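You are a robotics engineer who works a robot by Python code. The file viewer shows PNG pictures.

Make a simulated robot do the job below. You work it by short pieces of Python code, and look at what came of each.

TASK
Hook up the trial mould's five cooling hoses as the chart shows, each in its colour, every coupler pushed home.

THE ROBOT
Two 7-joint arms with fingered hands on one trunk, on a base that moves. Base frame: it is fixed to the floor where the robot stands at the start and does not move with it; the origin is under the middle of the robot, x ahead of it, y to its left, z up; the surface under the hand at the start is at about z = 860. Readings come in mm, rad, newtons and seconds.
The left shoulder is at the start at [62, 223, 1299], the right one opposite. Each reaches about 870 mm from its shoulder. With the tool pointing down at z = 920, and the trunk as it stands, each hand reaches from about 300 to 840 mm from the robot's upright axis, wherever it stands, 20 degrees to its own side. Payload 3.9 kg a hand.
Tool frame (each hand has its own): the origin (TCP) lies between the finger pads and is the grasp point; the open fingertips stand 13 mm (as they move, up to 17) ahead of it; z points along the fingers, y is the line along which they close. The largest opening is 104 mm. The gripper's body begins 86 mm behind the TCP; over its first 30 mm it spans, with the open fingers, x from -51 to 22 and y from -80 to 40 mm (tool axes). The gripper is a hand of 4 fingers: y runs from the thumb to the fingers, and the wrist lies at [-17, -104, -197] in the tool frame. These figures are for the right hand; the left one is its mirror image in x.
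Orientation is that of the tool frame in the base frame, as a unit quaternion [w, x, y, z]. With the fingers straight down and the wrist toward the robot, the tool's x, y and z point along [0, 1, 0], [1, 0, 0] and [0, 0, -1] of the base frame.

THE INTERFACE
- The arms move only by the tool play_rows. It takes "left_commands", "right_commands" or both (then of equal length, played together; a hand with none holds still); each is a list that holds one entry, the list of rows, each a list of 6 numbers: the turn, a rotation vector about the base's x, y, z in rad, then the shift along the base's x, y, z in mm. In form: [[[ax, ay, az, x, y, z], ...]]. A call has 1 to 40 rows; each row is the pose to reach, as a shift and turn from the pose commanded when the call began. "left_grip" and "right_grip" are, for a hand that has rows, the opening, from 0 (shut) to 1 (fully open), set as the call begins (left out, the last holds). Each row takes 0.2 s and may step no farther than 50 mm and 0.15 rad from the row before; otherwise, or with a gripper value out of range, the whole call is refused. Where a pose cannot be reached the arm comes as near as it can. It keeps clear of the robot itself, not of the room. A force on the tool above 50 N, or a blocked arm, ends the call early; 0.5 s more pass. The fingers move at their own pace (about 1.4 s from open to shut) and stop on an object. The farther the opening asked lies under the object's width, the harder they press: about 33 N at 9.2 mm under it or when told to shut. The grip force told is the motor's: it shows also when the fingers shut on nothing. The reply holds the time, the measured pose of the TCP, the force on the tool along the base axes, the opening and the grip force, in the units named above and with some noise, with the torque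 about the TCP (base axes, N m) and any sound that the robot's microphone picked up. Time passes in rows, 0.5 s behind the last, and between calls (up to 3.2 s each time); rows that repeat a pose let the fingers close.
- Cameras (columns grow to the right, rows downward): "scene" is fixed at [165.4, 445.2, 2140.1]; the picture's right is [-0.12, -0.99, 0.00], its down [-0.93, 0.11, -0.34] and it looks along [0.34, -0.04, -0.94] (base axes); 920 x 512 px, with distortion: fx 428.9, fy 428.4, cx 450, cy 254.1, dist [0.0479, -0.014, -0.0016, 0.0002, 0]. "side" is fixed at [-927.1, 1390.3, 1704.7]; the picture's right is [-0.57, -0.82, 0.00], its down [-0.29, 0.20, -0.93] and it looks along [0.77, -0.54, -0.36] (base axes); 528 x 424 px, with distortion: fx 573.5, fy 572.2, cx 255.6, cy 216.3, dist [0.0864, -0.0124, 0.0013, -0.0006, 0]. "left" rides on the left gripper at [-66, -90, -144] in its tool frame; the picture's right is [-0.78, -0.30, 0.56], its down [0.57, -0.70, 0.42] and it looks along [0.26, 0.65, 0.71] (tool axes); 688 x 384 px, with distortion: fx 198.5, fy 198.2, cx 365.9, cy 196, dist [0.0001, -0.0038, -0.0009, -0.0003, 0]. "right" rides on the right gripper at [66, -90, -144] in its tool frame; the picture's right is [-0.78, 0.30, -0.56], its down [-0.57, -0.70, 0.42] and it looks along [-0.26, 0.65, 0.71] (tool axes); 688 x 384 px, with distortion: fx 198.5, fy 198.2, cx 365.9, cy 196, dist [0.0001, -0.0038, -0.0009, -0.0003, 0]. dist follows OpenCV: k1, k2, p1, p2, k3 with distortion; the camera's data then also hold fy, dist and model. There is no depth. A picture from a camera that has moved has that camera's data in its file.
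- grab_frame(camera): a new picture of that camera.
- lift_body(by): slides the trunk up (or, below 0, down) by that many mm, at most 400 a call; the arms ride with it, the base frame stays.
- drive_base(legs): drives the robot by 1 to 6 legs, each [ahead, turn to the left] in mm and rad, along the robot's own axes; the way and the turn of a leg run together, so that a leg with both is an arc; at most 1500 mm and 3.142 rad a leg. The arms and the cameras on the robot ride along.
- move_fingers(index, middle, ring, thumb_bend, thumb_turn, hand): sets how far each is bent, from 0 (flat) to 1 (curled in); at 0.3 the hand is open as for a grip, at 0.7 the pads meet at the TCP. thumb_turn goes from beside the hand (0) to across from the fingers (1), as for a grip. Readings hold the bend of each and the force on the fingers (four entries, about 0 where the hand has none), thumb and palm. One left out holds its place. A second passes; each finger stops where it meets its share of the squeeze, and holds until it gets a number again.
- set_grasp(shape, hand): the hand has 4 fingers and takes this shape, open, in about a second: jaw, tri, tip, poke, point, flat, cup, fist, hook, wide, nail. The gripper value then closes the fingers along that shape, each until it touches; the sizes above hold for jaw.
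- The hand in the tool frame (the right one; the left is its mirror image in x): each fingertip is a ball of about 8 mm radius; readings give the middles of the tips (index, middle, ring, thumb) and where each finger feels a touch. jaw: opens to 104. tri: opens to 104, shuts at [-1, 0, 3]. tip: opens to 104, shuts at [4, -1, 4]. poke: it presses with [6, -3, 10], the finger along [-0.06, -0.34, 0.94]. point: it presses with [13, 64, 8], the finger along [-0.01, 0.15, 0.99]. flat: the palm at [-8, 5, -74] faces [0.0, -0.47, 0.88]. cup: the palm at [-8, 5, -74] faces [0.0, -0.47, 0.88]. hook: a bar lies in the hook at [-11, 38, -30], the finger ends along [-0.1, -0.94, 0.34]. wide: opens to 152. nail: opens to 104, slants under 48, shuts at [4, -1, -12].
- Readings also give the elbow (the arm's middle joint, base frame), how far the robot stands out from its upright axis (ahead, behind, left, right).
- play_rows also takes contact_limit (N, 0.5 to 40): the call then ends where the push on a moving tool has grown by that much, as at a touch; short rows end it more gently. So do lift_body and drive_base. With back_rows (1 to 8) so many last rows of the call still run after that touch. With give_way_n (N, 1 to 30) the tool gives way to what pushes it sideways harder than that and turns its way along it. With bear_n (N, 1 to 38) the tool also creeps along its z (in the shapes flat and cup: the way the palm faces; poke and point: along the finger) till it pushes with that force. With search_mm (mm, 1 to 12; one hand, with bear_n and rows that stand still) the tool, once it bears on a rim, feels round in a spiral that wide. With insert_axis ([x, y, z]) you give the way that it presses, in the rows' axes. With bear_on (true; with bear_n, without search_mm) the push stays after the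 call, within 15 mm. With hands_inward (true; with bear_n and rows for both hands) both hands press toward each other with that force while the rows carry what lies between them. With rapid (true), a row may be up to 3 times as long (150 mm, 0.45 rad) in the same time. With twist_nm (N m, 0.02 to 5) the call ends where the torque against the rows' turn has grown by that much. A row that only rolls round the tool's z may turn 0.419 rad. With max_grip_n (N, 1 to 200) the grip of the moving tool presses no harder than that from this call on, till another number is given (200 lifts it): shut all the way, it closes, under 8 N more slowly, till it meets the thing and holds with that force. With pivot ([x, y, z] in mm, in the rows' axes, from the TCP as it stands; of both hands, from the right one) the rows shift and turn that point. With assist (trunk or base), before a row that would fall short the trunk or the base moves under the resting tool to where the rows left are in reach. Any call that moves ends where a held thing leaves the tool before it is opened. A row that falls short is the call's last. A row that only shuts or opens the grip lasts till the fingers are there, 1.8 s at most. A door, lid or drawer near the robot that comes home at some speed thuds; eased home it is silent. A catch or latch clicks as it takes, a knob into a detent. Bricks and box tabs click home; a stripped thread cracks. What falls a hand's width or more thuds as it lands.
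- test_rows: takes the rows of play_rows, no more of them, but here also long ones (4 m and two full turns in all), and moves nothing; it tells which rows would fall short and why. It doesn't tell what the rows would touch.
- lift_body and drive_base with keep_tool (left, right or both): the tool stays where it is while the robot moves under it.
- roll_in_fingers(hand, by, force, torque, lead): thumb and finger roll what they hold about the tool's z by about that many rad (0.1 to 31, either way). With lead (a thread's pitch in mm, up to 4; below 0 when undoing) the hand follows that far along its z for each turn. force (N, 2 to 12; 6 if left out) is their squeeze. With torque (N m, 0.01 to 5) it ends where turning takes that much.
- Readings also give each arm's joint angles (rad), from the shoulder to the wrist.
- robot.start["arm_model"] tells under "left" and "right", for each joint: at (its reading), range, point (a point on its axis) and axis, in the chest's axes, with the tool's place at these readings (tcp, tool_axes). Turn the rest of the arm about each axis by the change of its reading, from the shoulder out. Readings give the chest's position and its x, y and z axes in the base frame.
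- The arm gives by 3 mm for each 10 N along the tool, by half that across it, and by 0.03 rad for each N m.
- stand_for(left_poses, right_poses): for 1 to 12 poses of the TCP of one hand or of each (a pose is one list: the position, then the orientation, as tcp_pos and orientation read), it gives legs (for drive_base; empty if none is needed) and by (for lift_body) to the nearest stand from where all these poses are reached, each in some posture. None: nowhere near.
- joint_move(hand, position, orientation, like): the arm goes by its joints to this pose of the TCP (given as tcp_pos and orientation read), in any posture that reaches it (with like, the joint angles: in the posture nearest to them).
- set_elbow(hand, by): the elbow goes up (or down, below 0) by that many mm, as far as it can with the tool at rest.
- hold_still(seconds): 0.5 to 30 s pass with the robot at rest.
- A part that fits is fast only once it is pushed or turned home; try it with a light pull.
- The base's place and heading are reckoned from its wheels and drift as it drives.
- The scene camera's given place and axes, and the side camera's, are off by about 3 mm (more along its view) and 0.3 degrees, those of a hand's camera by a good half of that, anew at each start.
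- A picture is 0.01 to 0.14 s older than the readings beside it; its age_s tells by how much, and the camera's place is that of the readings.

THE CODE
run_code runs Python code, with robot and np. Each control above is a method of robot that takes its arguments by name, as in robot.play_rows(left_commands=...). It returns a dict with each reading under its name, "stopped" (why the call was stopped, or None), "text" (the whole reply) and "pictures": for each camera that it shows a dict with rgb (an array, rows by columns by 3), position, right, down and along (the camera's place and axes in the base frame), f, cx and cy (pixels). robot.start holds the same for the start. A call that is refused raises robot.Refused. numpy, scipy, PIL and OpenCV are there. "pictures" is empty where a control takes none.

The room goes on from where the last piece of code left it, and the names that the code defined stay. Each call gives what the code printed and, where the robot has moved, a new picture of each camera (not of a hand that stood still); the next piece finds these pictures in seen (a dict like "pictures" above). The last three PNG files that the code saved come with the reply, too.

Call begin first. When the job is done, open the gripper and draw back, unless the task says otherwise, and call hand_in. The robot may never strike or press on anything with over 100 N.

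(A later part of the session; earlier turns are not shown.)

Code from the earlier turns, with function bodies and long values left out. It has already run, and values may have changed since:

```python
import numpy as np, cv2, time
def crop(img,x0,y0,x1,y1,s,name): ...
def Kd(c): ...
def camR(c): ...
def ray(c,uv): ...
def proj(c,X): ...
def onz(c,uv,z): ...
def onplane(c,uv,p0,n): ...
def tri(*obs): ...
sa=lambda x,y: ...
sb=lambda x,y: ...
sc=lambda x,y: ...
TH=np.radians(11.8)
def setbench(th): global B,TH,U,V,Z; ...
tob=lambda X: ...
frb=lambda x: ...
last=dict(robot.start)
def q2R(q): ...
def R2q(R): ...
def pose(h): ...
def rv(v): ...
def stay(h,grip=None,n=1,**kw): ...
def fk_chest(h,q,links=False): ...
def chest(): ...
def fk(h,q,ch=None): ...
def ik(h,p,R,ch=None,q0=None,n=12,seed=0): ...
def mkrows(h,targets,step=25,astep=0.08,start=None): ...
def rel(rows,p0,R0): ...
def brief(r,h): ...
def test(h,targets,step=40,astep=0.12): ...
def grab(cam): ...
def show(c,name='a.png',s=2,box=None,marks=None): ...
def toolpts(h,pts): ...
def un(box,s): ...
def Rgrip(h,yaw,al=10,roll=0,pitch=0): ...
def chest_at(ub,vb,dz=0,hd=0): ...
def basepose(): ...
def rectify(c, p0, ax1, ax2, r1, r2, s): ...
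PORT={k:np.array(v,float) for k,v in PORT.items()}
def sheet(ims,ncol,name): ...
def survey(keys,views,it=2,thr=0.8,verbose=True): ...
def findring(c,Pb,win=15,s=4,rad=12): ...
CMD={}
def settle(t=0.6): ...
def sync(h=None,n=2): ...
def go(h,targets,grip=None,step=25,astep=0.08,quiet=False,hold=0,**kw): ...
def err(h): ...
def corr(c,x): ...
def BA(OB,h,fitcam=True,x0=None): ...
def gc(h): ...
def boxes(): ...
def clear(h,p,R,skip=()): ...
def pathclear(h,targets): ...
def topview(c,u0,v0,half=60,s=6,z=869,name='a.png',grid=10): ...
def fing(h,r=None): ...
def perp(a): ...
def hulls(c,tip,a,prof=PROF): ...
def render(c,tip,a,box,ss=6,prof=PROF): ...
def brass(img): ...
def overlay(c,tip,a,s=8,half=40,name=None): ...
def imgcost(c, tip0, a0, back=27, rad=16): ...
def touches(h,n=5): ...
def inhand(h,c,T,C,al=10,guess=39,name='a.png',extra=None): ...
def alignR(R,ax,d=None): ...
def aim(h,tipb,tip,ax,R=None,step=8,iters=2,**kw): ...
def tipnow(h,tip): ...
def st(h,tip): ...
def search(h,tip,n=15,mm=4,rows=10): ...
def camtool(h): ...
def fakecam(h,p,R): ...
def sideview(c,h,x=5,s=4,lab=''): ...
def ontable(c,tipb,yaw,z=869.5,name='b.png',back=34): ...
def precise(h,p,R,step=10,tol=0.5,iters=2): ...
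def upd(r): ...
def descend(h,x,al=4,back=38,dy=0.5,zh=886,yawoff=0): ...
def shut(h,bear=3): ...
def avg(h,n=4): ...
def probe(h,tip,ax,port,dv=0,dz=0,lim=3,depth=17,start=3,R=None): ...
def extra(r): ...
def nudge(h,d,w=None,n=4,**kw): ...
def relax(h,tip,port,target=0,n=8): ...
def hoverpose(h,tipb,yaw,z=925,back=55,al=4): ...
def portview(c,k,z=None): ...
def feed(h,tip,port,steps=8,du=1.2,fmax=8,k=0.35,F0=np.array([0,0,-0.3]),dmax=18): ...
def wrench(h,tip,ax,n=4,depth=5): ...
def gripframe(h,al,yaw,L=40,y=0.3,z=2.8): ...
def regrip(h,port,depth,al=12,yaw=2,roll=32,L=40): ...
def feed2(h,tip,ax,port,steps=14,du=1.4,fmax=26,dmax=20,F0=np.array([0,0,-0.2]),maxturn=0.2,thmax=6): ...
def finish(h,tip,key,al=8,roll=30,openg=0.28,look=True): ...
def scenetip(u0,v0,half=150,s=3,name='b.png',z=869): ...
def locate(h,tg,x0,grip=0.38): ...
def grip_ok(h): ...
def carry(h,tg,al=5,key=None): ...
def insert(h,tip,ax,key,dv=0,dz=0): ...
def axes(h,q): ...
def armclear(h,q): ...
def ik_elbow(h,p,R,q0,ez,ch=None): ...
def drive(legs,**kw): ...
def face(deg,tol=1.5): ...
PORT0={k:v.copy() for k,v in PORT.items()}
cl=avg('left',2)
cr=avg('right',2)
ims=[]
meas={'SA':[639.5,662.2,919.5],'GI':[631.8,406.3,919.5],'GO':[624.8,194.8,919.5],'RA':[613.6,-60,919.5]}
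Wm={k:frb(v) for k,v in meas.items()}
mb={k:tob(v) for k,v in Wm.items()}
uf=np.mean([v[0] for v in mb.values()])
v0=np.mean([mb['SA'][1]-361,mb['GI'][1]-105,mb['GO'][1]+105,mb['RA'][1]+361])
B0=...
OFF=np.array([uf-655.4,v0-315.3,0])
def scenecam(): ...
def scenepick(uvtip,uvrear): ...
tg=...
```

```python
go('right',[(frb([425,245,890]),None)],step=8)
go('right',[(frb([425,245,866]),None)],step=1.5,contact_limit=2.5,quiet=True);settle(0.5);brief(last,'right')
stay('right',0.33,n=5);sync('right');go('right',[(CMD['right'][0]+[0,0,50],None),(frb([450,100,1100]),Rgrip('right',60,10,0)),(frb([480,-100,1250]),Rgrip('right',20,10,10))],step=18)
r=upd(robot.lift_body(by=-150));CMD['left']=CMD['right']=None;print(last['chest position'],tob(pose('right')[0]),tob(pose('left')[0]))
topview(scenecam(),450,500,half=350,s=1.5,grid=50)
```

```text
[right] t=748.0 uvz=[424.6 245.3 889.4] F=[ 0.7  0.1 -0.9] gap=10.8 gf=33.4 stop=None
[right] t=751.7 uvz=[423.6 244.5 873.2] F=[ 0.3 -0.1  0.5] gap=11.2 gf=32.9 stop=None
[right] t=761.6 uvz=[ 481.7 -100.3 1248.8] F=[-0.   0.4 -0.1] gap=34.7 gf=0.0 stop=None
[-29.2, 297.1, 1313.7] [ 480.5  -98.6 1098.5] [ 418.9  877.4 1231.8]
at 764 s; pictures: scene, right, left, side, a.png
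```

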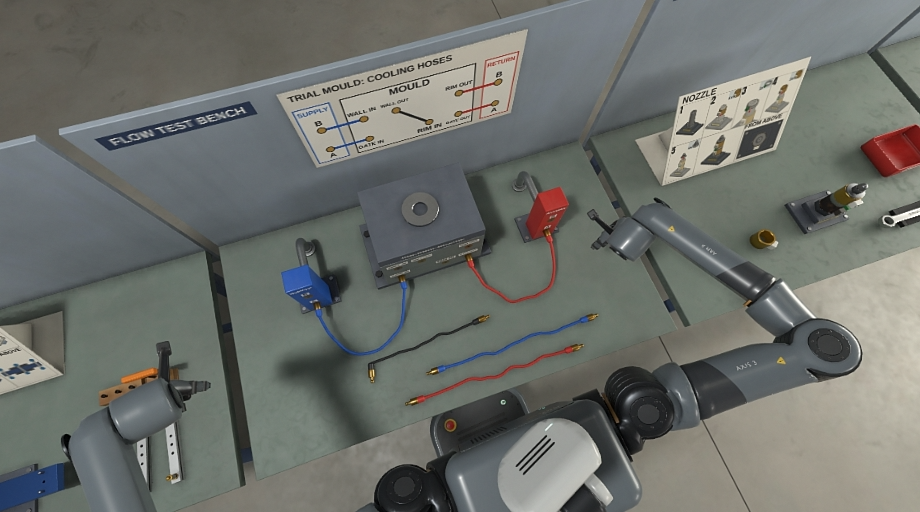

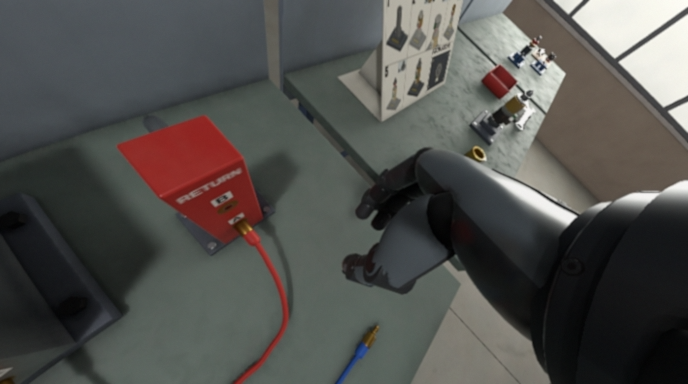

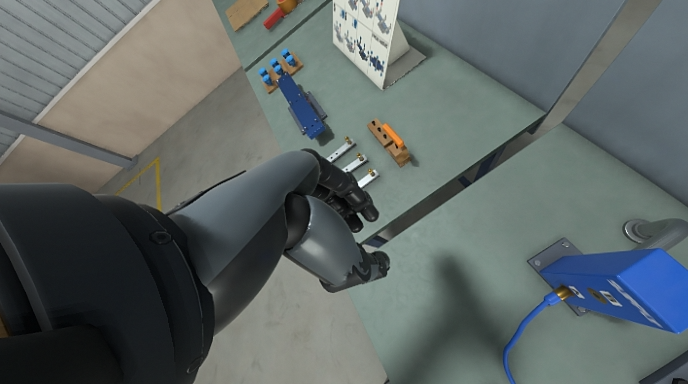

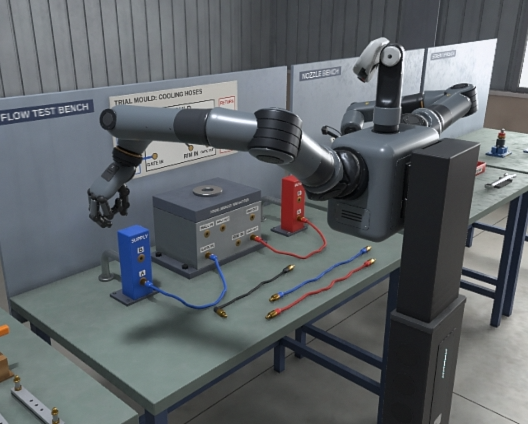

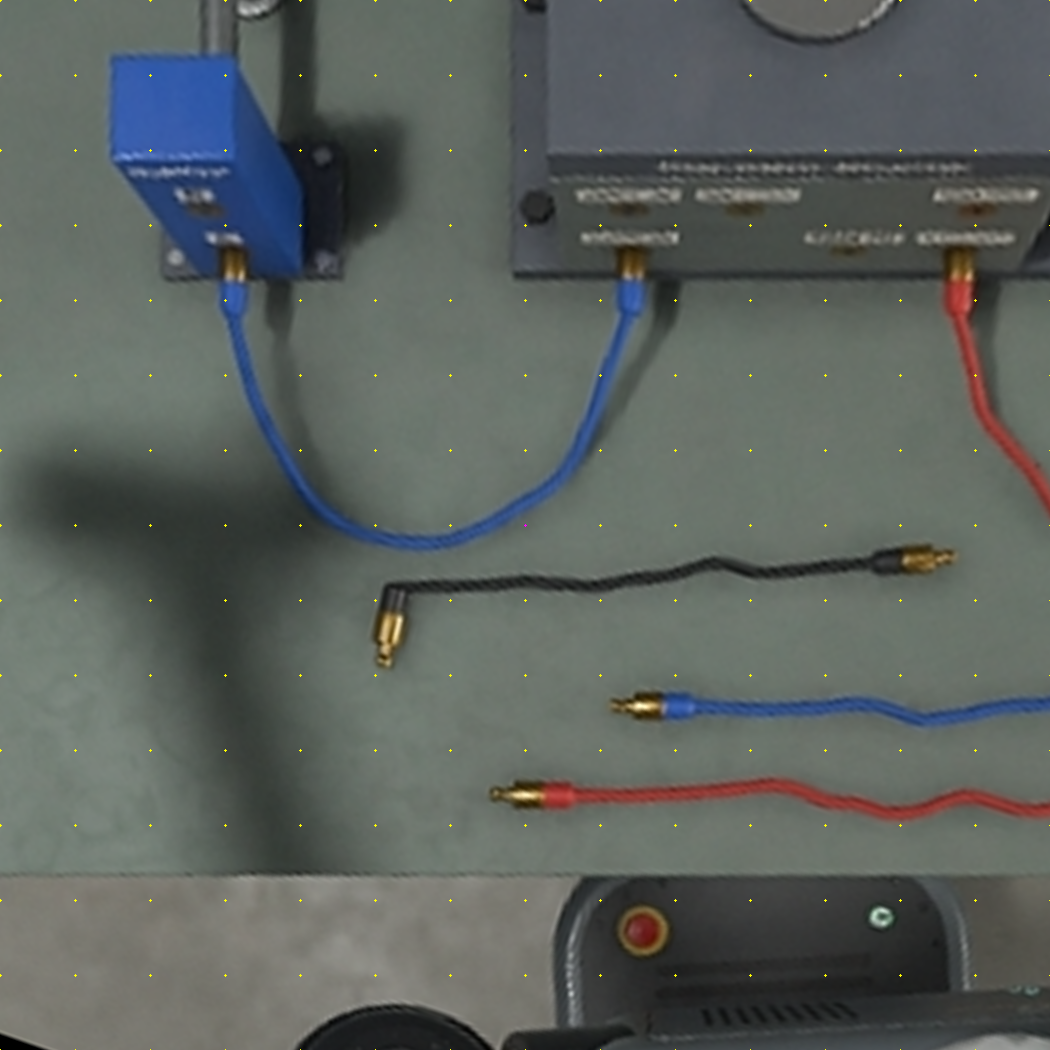

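```python
x0=scenepick((490,316.5),(474,321.5));sync()
tg=[(frb([450,650,1120]),Rgrip('left',-30,4,10)),(frb([440,400,1020]),Rgrip('left',-75,4,0)),hoverpose('left',x0,x0[2])]
test('left',tg+[hoverpose('left',x0,x0[2],872,38)]);pathclear('left',tg)
x=locate('left',tg,x0);cRI=avg('left',2)
for k in ['RI','WO','WI','RO']: print(k,PORT[k],findring(cRI,PORT[k]))
```

```text
on table: tip [429.5 211.9] yaw -84.9 cost 1.1
every row is in reach
left fingertips at the last pose, as now bent (base frame): [[401.0, 316.0, 868.0], [397.0, 336.0, 867.0], [362.0, 350.0, 923.0], [355.0, 313.0, 870.0]]
min clearance ((111.2, 'pipI', 'mould'), [442.0, 456.0, 1042.0])
[left] t=771.3 uvz=[426.1 266.9 924.8] F=[-0.5 -0.2  0.5] gap=39.3 gf=0.0 stop=None
on table: tip [427.  209.3] yaw -85.1 cost 5.7
[1.03, 0.559, -1.393, 1.983, -2.709, 1.51, -1.41] [ 342.3  623.  1197.7]
RI [616.2 288.2 919.5] (array([616.2, 286.6, 918.8]), 0.8630728125572205)
WO [616.2 358.2 994.5] (array([616.2, 357.4, 994.4]), 0.8391340374946594)
WI [616.2 428.2 994.5] (array([616.2, 427.8, 994.4]), 0.8624047040939331)
RO [616.2 218.2 994.5] (array([616.2, 216.1, 994.3]), 0.8392373919487)
at 772 s; pictures: scene, left, side, c.png, b.png
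```

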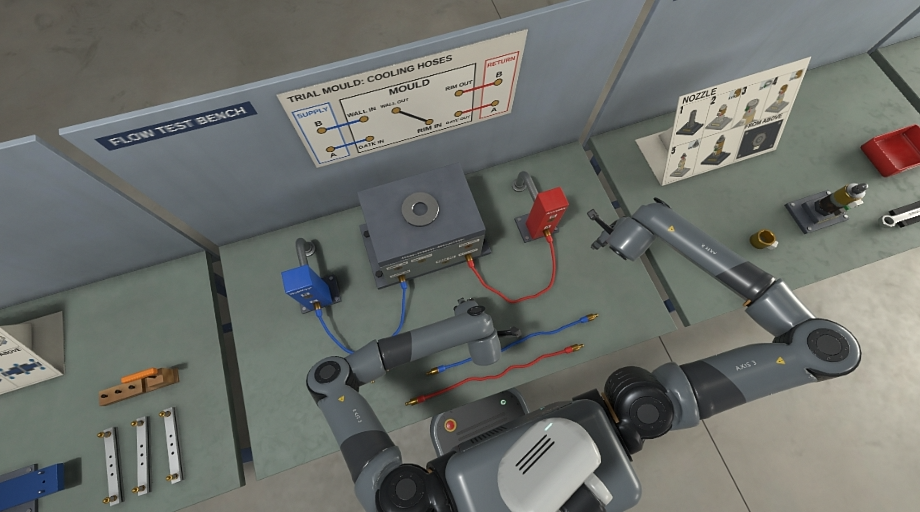

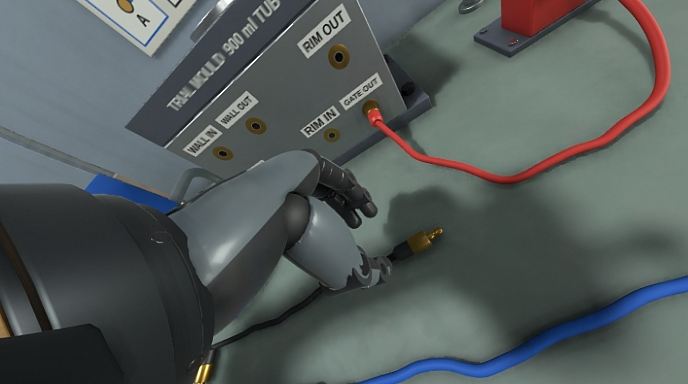

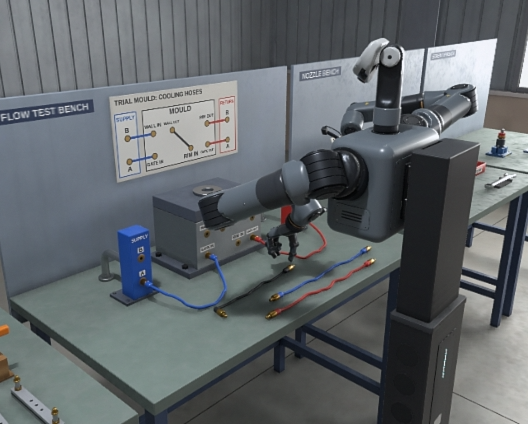

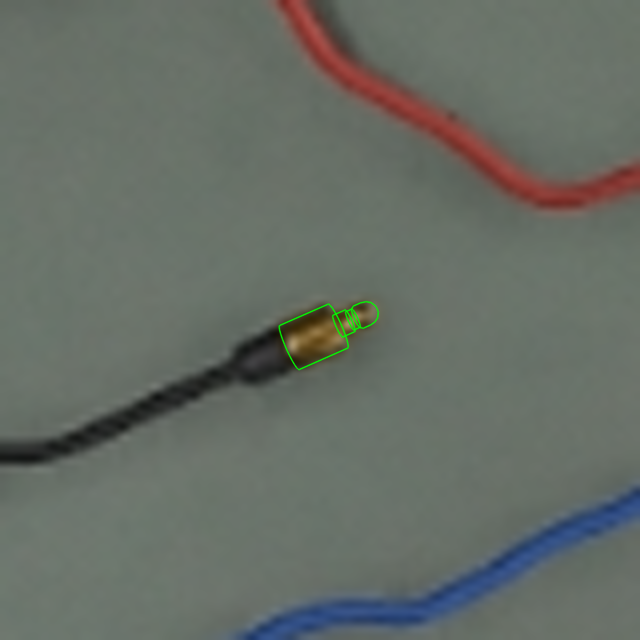

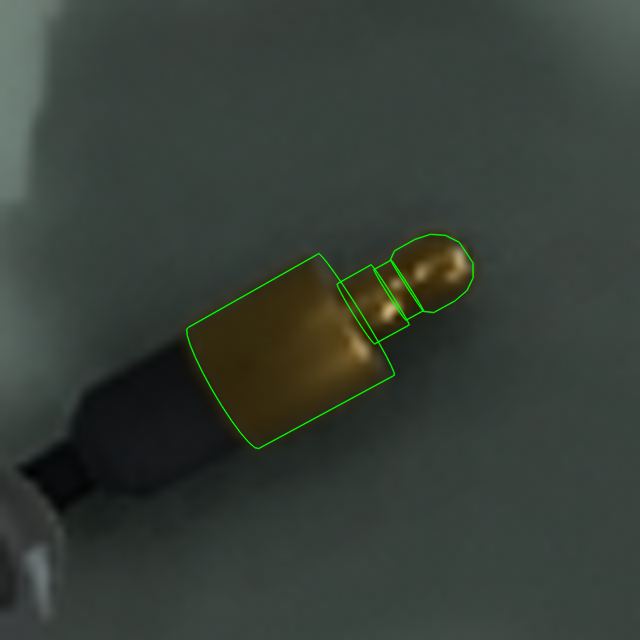

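```python
r=upd(robot.set_elbow(hand='left',by=80));print(r['left_joint angles'],tob(r['left_elbow']),extra(r));sync('left')
descend('left',x,al=5,back=39.5);shut('left')
tip,ax,c4=carry('left',[(frb([455,265,940]),Rgrip('left',-60,5,5)),(frb([490,285,940]),Rgrip('left',-27,5,20)),(frb([512,287,925]),Rgrip('left',0,5,32))],key='RI');print(portview(c4,'WO'),portview(c4,'RO'))
print(last['left_joint angles'],tob(last['left_elbow']),armclear('left',last['left_joint angles']))
```

```text
[1.347, 0.517, -1.655, 1.944, -2.529, 1.379, -1.15] [ 379.   590.4 1275.2] []
[(128.6, 'pipI', 'mould'), (130.5, 'pipM', 'mould'), (136.7, 'mcpI', 'mould')]
[left] t=782.2 uvz=[424.4 248.9 875. ] F=[0.3 0.4 2.5] gap=39.2 gf=0.0 stop=None
  tips [[-8.8, 27.1, 3.7], [11.4, 26.9, 3.9], [31.1, -6.7, -54.3], [0.0, -28.0, 2.8]] ff [0.1, 2.4, 0.0, 0.0, 0.0, 0.0] touch [None, [15.9, 24.7, 13.5], None, None] gap 39.2 gf 0.0
[left] t=785.2 uvz=[424.  248.9 874. ] F=[0.7 0.3 2.2] gap=21.3 gf=0.1 stop=None
  tips [[-8.4, 17.0, 3.9], [10.6, 16.9, 1.8], [29.5, -6.2, -60.7], [0.3, -17.3, 2.4]] ff [0.1, 2.2, 0.0, 0.1, 0.1, 0.1] touch [None, [15.7, 13.9, 12.4], None, None] gap 21.3 gf 0.1
[left] t=787.0 uvz=[423.8 249.  872.3] F=[ 0.8 -0.2  3.1] gap=10.2 gf=32.7 stop=None
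  tips [[-7.7, 14.2, 4.3], [10.4, 13.1, 3.3], [30.0, -5.5, -64.2], [0.6, -12.9, 1.9]] ff [16.7, 17.8, 0.0, 0.1, 31.5, 0.1] touch [[-7.7, 9.8, 4.4], [12.2, 8.8, 4.9], None, [0.6, -7.6, 2.1]] gap 10.2 gf 32.7
min clearance ((43.1, 'cam', 'mould'), [512.0, 287.0, 925.0])
[left] t=795.4 uvz=[512.3 288.9 923.4] F=[-0.5 -0.  -0.7] gap=9.4 gf=33.4 stop=None
inhand: len 40.3 y 0.3 z 3.2 yaw 3.1 pitch 2.1 cost 24.8 tip [-39.9   2.5   8.2] | world tip [553.1 288.5 918.5] dir deg (v,z) [ 1.4 -3.2]
  tips [[-7.7, 14.2, 4.3], [10.2, 12.8, 3.8], [29.7, -3.8, -63.5], [-0.1, -12.4, 2.7]] ff [16.9, 15.1, 0.0, 0.1, 32.1, 0.0] touch [[-8.3, 9.7, 3.9], [11.1, 8.2, 3.0], None, [0.3, -7.8, 1.6]] gap 9.4 gf 32.8
RI [616.2 288.2 919.5] (array([614.6, 286.6, 919.5]), 0.67)
(array([614.2, 356.1, 994.5]), 0.73) (array([614.2, 217.2, 994.5]), 0.63)
[1.04, 0.529, -1.22, 1.485, -2.086, 1.489, -0.442] [ 344.6  615.1 1207.3] (61.1, 'hub', 'mould')
at 798 s; pictures: scene, left, side, a.png
```

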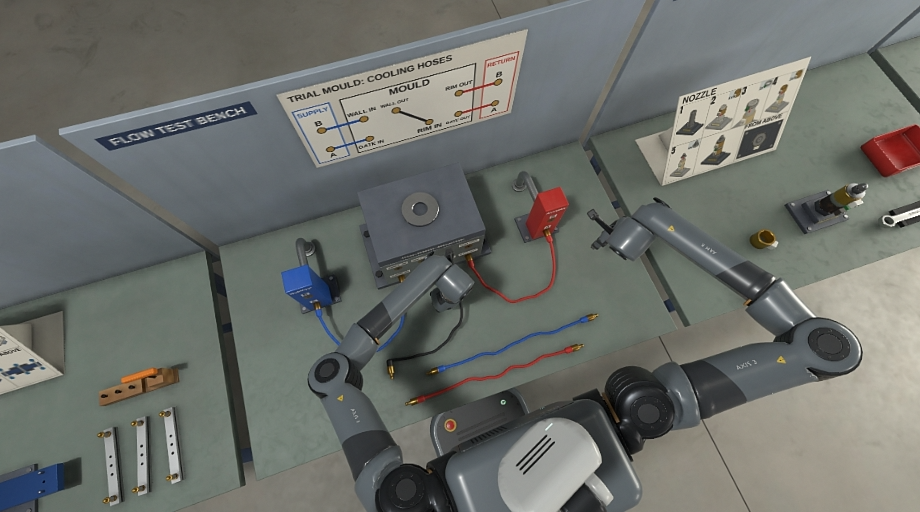

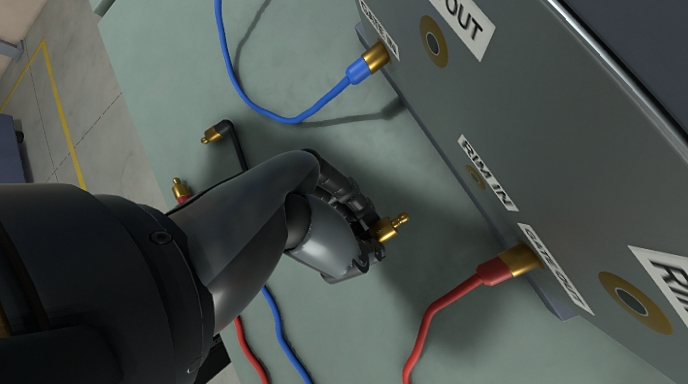

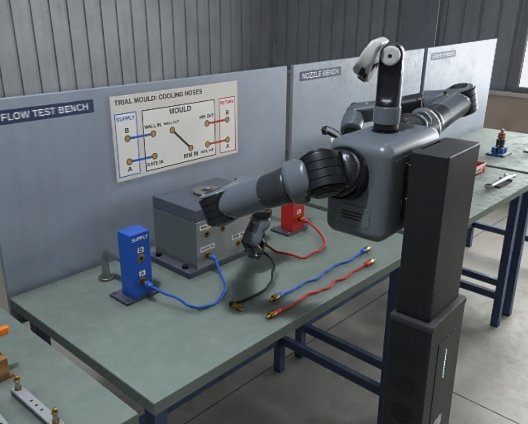

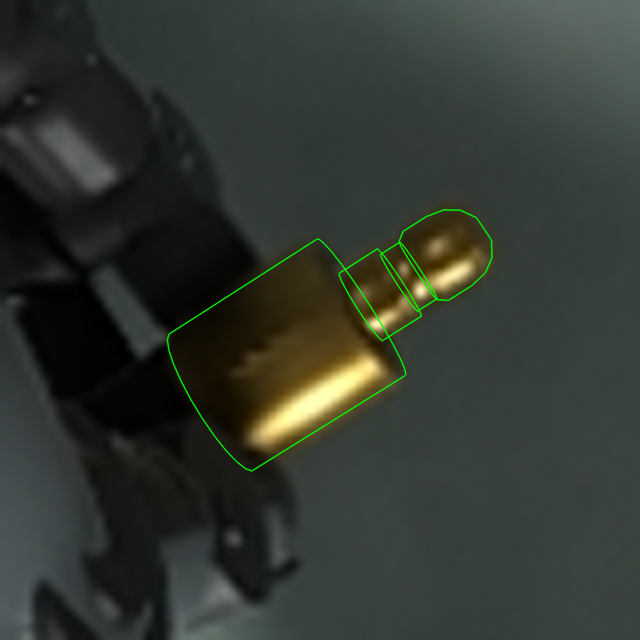

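```python
for k,dv in [('RI',0),('WO',70),('WI',140),('RO',-70),('GO',-70),('GI',140)]: PORT[k][0]=614.8;PORT[k][1]=286.6+dv
def seatcheck(h,tip,ax,key):
    R=alignR(pose(h)[1],ax);p=frb(PORT[key]+[16,0,0])-R@tip;out=[]
    for dz in (-30,0,30):
        e,m,q=ik_elbow(h,p,R,np.array(last[h+'_joint angles']),last[h+'_elbow'][2]+dz);out.append(armclear(h,q)[0]);print('  seat',round(e,1),round(m,2),armclear(h,q))
    return min(out)
if seatcheck('left',tip,ax,'RI')>8:
    ok=insert('left',tip,ax,'RI',0,-1.0)
    if ok: c6=finish('left',tip,'RI')
```

```text
seat 0.0 0.49 (29.8, 'hub', 'mould')
  seat 0.0 0.59 (29.2, 'hub', 'mould')
  seat 0.0 0.69 (28.8, 'hub', 'mould')
[(4.3, 'pipI', 'mould'), (5.0, 'dipI', 'mould'), (6.5, 'mcpI', 'mould')]
tip at [601.3 286.8 918.4] dir [ 0.  -0.1] F [ 0.2 -0.  -0.6]
probe from [-2.9  1.1  0.7] -> depth/off [ 0.2 -0.1  0.7] F [-1.3  0.1  0. ] gf 32.4 stopped []
at 808 s; pictures: scene, left, side
```

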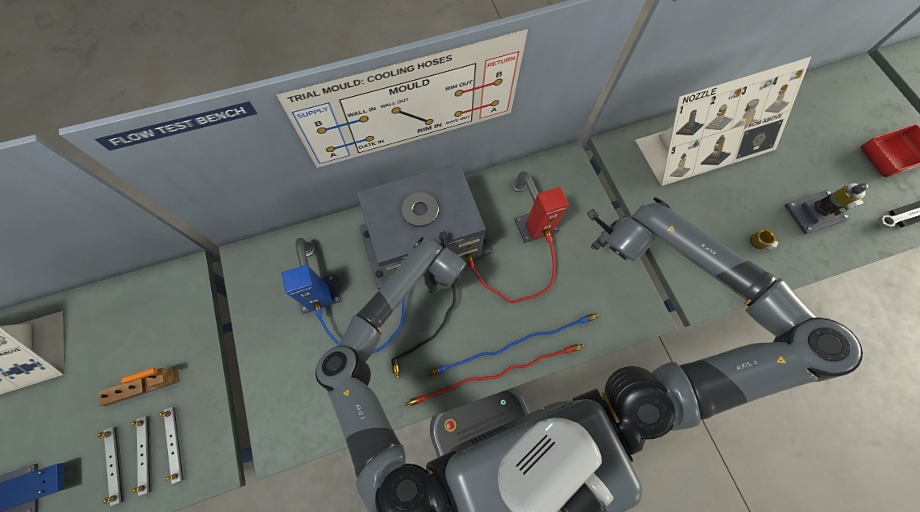

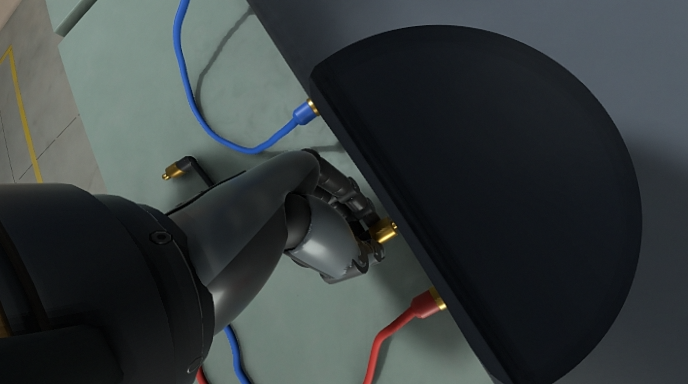

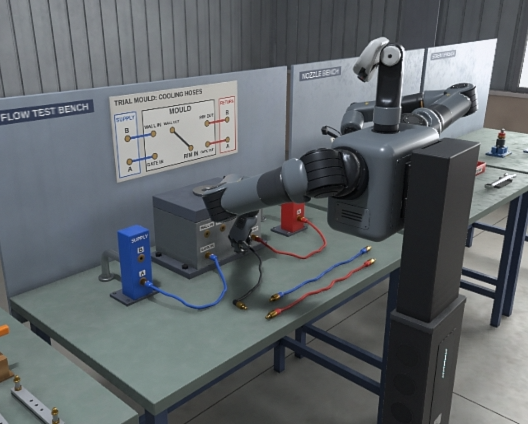

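```python
def tryprobe(h,tip,ax,key,offs):
    R=alignR(pose(h)[1],ax)
    for dv,dz in offs:
        t=probe(h,tip,ax,PORT[key],dv,dz,R=R)
        if t[0]>=2.5: return True
        assert grip_ok(h)
    return False
if tryprobe('left',tip,ax,'RI',[(0,-2),(0,-3.5)]):
    ok=feed2('left',tip,ax,PORT['RI'],steps=24,thmax=4.5);print(ok,clear('left',*pose('left')))
    if ok: c6=finish('left',tip,'RI')
```

```text
probe from [-3.9  0.5 -1.9] -> depth/off [ 5.4  0.3 -2.2] F [-0.2 -1.5  0.2] gf 33.2 stopped []
0 off [ 5.6  0.4 -2.3] F [-2.8 -1.3  0.4] Myz [-23.  10.] turn [ 0.  -0.2] gf 33.3 tz [4.3, 2.5, None, 2.6] thx 0.2 []
1 off [ 5.3 -0.1 -2.7] F [-5.6 -0.5  0.6] Myz [-2.  4.] turn [-0.1 -0.2] gf 32.6 tz [4.4, 2.4, None, 2.3] thx 1.0 []
2 off [ 7.  -0.1 -1.8] F [-6.5 -0.6  0.2] Myz [ 2. -6.] turn [-0.1 -0.2] gf 33.1 tz [3.6, 3.0, None, 2.2] thx 1.0 []
3 off [ 8.7  0.6 -2.6] F [-5.4 -0.4  1.1] Myz [2. 3.] turn [-0.1 -0.2] gf 32.6 tz [4.2, 2.9, None, 2.5] thx 0.0 []
4 off [ 9.9  0.1 -2.4] F [-5.3 -0.4  1.4] Myz [ 27. -33.] turn [-0.1 -0.2] gf 33.3 tz [3.6, 2.7, None, 2.3] thx 0.0 []
5 off [10.  -0.3 -2.8] F [-8.2  0.6  1.3] Myz [ 52. -35.] turn [ 0.1 -0.8] gf 32.9 tz [4.3, 2.6, None, 2.5] thx 0.0 []
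6 off [10.5  0.4 -2. ] F [-7.9  0.1 -0.1] Myz [ 22. -16.] turn [ 0.6 -1.5] gf 33.0 tz [4.0, 3.9, None, 2.9] thx 0.0 []
7 off [10.8  0.2 -1.9] F [-9.7  0.8 -0.9] Myz [11. 32.] turn [ 0.7 -1.5] gf 32.4 tz [3.5, 2.9, None, 2.8] thx 0.0 []
8 off [11.4 -0.4 -0.9] F [-12.    1.3   0.5] Myz [56. 47.] turn [ 0.7 -0.9] gf 33.2 tz [4.2, 2.8, None, 3.4] thx 0.0 []
9 off [12.4  0.9 -2.4] F [-13.9   0.8  -0.2] Myz [ 22. -23.] turn [1.3 0.2] gf 32.4 tz [4.1, 3.6, None, 3.1] thx 0.0 []
10 off [12.5  0.6 -2.6] F [-14.5   1.3   0.6] Myz [65.  3.] turn [ 1.4 -0.1] gf 33.1 tz [4.1, 2.6, None, 2.9] thx 0.0 []
11 off [16.3  0.  -1.6] F [-12.3  -0.1  -0. ] Myz [ -6. -17.] turn [ 1.9 -0.1] gf 32.6 tz [3.8, 3.4, None, 2.2] thx 0.0 ['heard: snap']
True [(2.6, 'pipI', 'mould'), (3.3, 'mcpI', 'mould'), (4.1, 'dipI', 'mould')]
  seated [16.5  0.2 -1.3] [-13.2  -0.8  -1.1]
  target 4 off [14.9 -1.7 -0.1] F [4.3 0.  0.8]
  target 0 off [16.  -1.7 -1.4] F [ 0.9  0.4 -0.4]
at 850 s; pictures: scene, left, side, a.png
```

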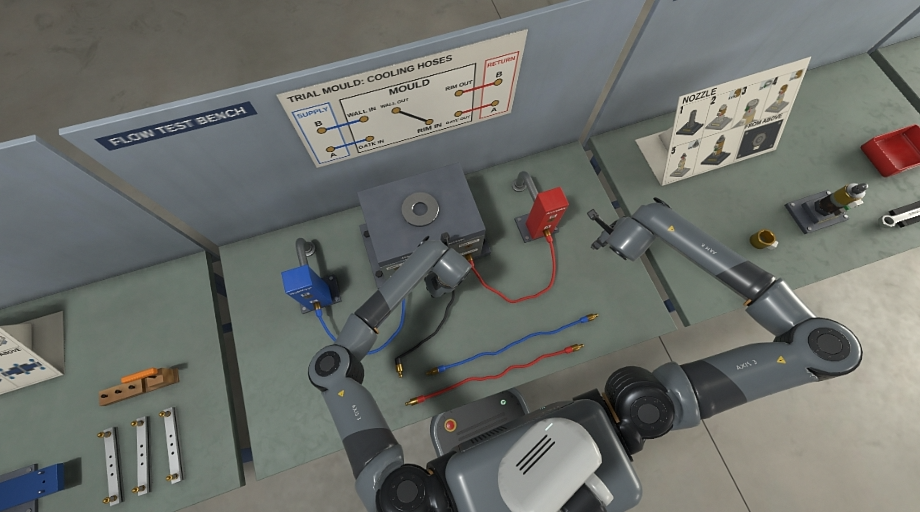

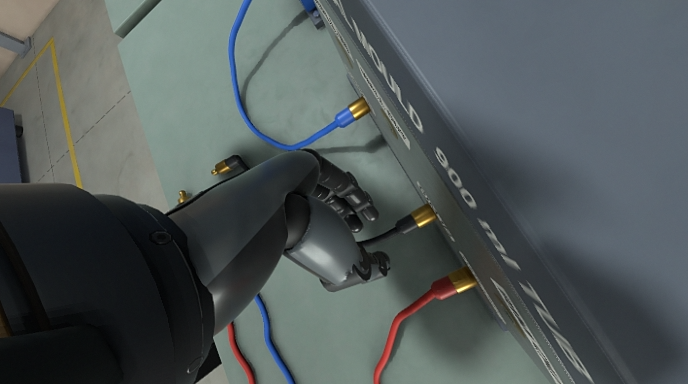

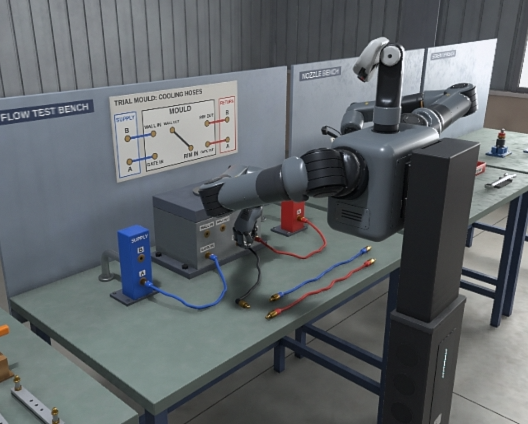

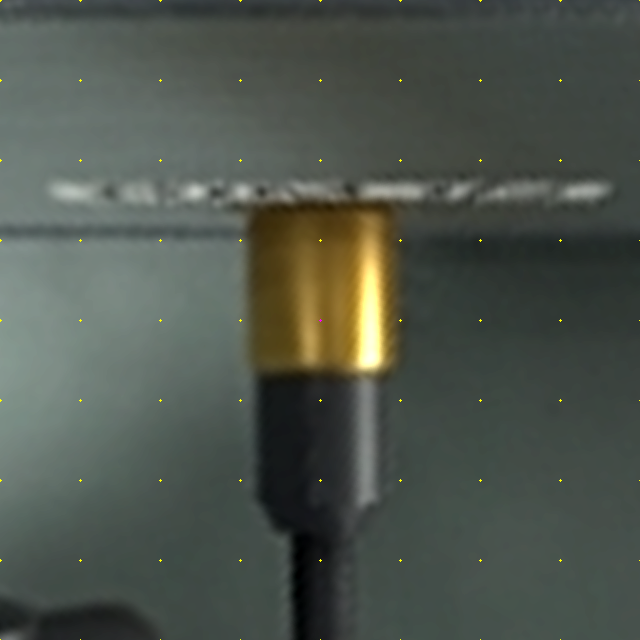

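```python
go('left',[(frb([520,320,1030]),None),(frb([450,620,1080]),Rgrip('left',30,6,10))])
x0=scenepick((401.5,378),(398.5,361));topview(scenecam(),400,480,half=150,s=3,grid=50)
yw=x0[2]%360
tg=[(frb([400,560,1020]),Rgrip('left',100,4,0)),(frb([400,530,970]),Rgrip('left',160,4,0)),hoverpose('left',x0,yw)]
test('left',tg+[hoverpose('left',x0,yw,872,38)]);print(yw)
```

```text
[left] t=854.3 uvz=[ 450.7  618.4 1081. ] F=[-0.   0.3 -0.1] gap=29.4 gf=0.1 stop=None
on table: tip [341.6 515.2] yaw 173.5 cost 3.7
every row is in reach
left fingertips at the last pose, as now bent (base frame): [[280.0, 546.0, 868.0], [300.0, 547.0, 867.0], [321.0, 577.0, 923.0], [286.0, 592.0, 869.0]]
173.45928583712936
at 854 s; pictures: scene, left, side, c.png, a.png
```

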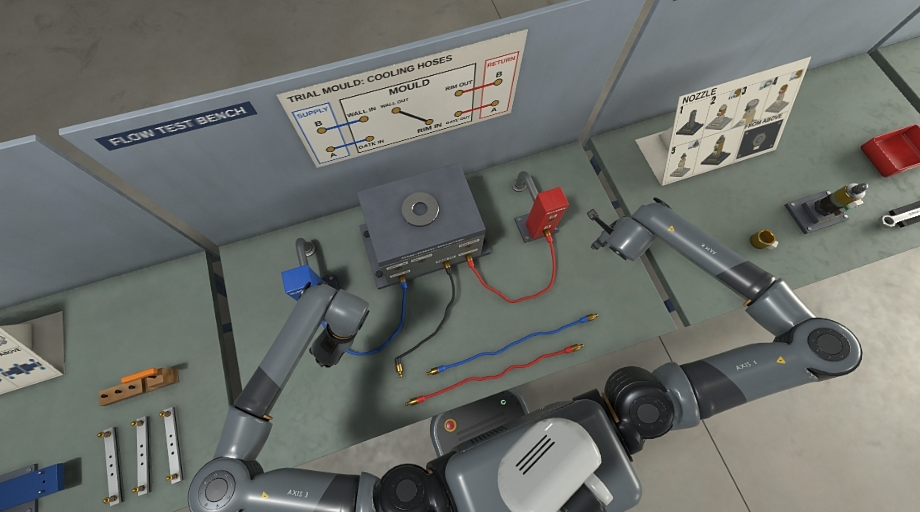

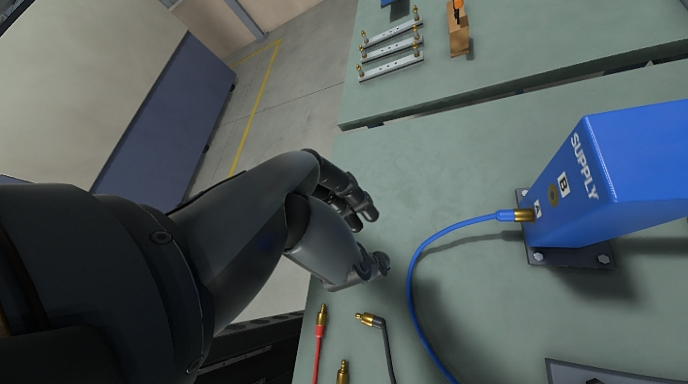

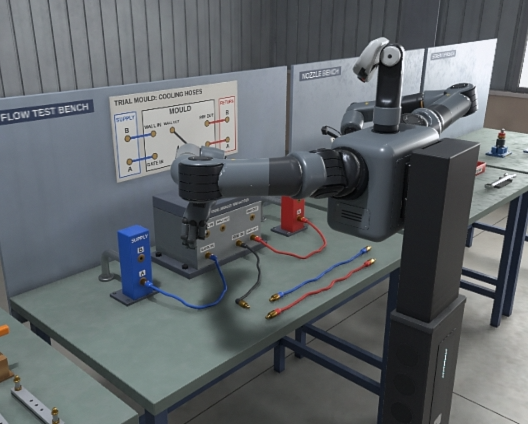

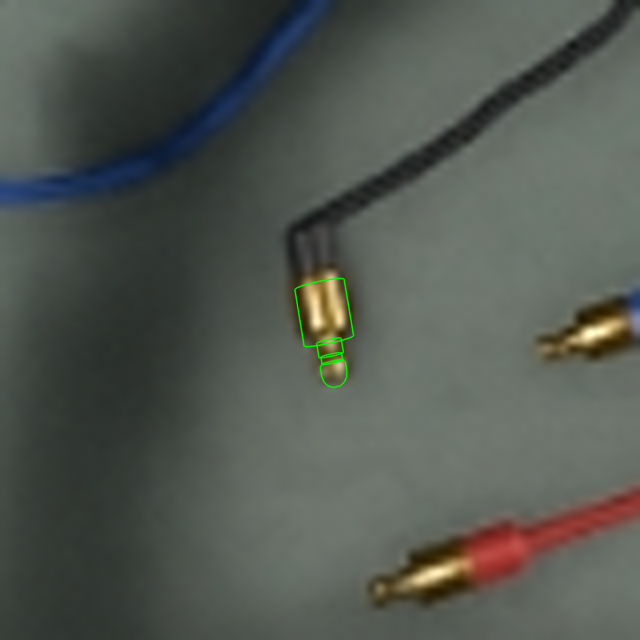

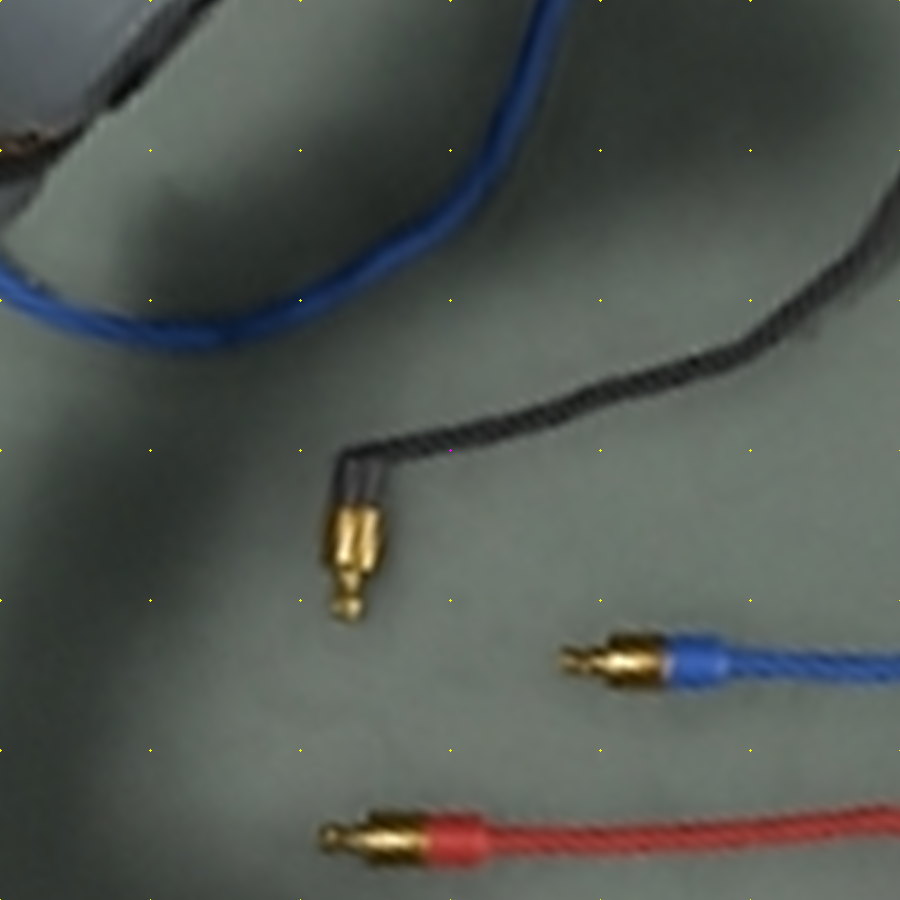

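```python
x0[2]=yw;pathclear('left',tg)
x=locate('left',tg,x0,grip=0.34);topview(avg('left',2),380,510)
descend('left',x,al=5,back=37.5)
```

```text
min clearance ((118.2, 'wrist', 'sup'), [400.0, 539.0, 985.0])
[left] t=861.4 uvz=[397.4 509.6 924.7] F=[-0.8 -0.1 -0.2] gap=34.6 gf=0.0 stop=None
on table: tip [340.2 510.9] yaw 175.4 cost 4.8
[0.693, 1.351, -1.269, 1.782, -1.051, 0.901, 1.602] [ 194.8  791.9 1268.2]
[(145.8, 'wrist', 'sup'), (174.5, 'flange', 'sup'), (179.6, 'palm2', 'mould')]
[left] t=869.6 uvz=[377.  508.8 874.7] F=[-0.1  0.3  3.1] gap=34.9 gf=0.2 stop=None
  tips [[-8.8, 25.1, 3.9], [10.8, 25.4, 4.0], [30.0, -7.0, -53.8], [0.2, -26.5, 2.5]] ff [0.1, 2.6, 0.0, 0.0, 0.0, 0.1] touch [None, [15.7, 22.9, 12.1], None, None] gap 34.9 gf 0.2
at 870 s; pictures: scene, left, side, b.png, a.png
```

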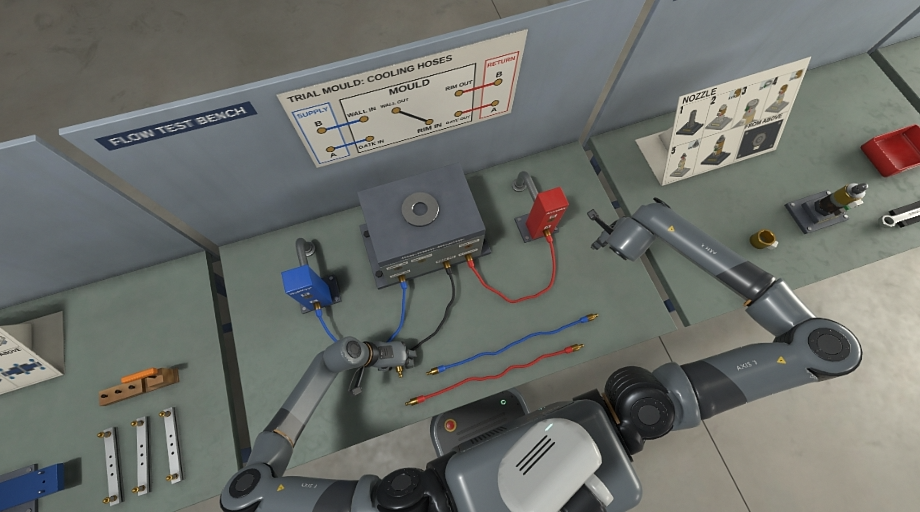

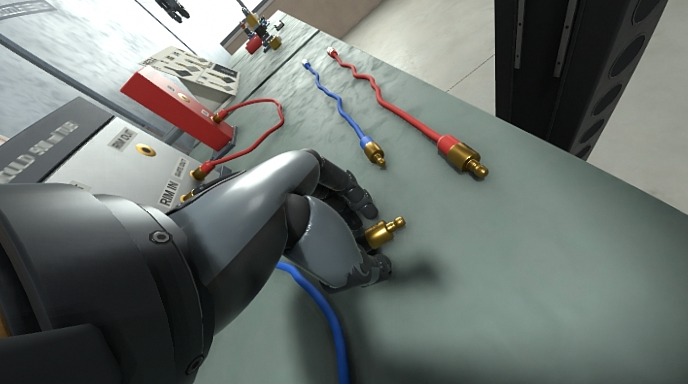

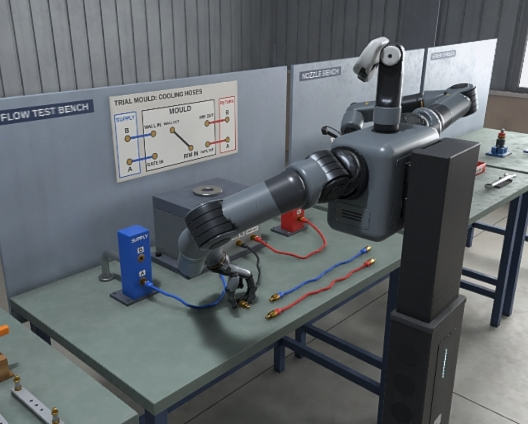

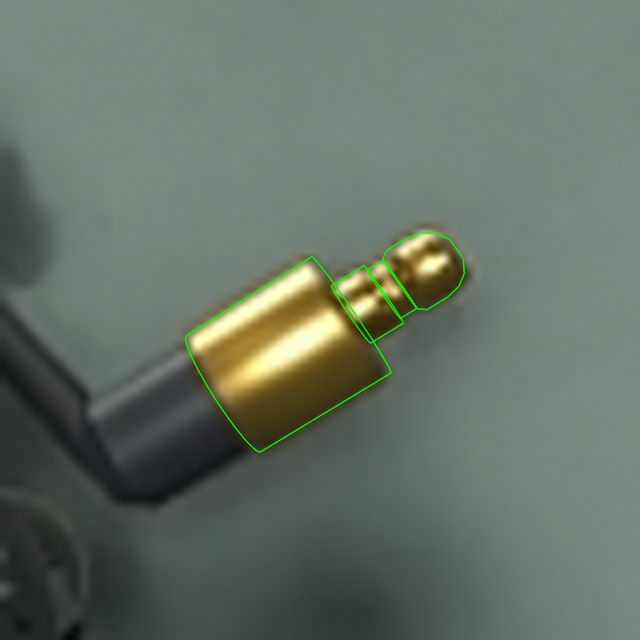

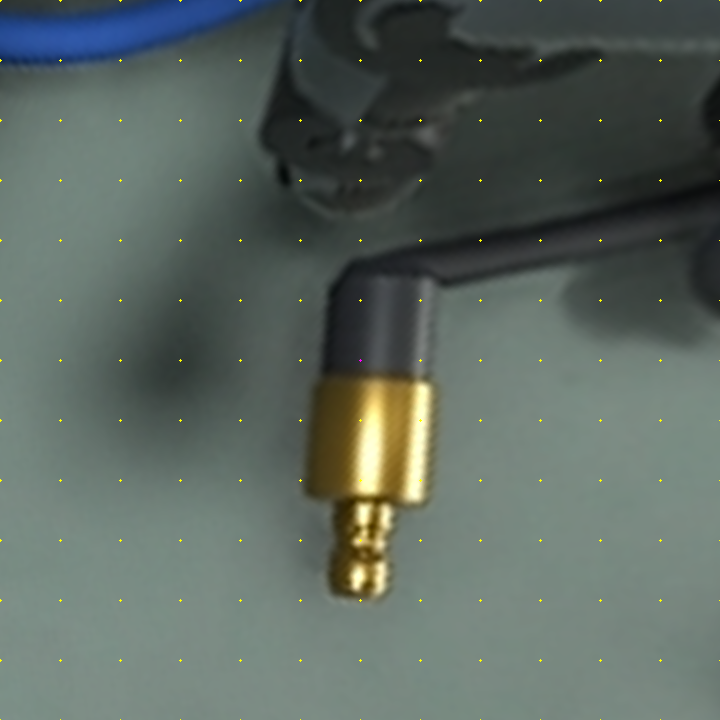

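```python
shut('left')
tg=[(frb([390,490,950]),Rgrip('left',140,5,0)),(frb([425,455,980]),Rgrip('left',90,5,5)),(frb([475,400,1000]),Rgrip('left',45,5,18)),(frb([512,357,999]),Rgrip('left',0,5,32))]
sync('left');test('left',tg)
tip,ax,c4=carry('left',tg,key='WO');print(portview(c4,'WI'))
```

```text
[left] t=872.5 uvz=[377.3 508.5 873.9] F=[-0.3 -0.5  2.8] gap=20.2 gf=0.0 stop=None
  tips [[-8.0, 17.7, 3.3], [10.9, 16.8, 3.5], [30.0, -7.0, -53.8], [-0.1, -20.4, 2.6]] ff [0.0, 4.8, 0.1, 0.1, 0.0, 0.0] touch [None, [16.6, 15.3, 12.1], None, None] gap 20.2 gf 0.0
[left] t=874.7 uvz=[376.4 508.3 872.9] F=[-0.1 -0.4  3.8] gap=9.3 gf=32.7 stop=None
  tips [[-8.0, 13.5, 5.2], [11.2, 14.4, 3.8], [29.6, -5.4, -64.4], [1.1, -13.7, 2.1]] ff [17.5, 21.2, 0.0, 0.0, 34.8, 0.0] touch [[-7.4, 10.2, 4.9], [12.3, 8.9, 5.3], None, [1.0, -9.1, 2.6]] gap 9.3 gf 32.7
every row is in reach
left fingertips at the last pose, as now bent (base frame): [[451.0, 450.0, 987.0], [432.0, 447.0, 987.0], [405.0, 461.0, 1053.0], [446.0, 426.0, 1004.0]]
min clearance ((79.3, 'wrist', 'mould'), [409.0, 471.0, 966.0])
[left] t=889.8 uvz=[511.3 357.9 997.6] F=[-0.2  1.  -0.1] gap=8.8 gf=33.1 stop=None
inhand: len 34.9 y 0.3 z 1.8 yaw -0.1 pitch 1.5 cost 24.9 tip [-34.6   0.3   5.7] | world tip [546.  356.7 995.3] dir deg (v,z) [-0.8 -1.2]
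  tips [[-8.0, 13.5, 5.2], [10.6, 14.3, 4.5], [29.6, -5.4, -64.4], [1.1, -13.7, 2.1]] ff [17.3, 16.4, 0.0, 0.0, 33.4, 0.0] touch [[-8.3, 10.5, 4.5], [11.3, 8.8, 3.8], None, [0.9, -8.8, 3.3]] gap 8.8 gf 33.5
WO [614.8 356.6 994.5] (array([613.9, 355.9, 994.5]), 0.68)
(array([614.1, 425.7, 994.5]), 0.71)
at 892 s; pictures: scene, left, side, a.png
```

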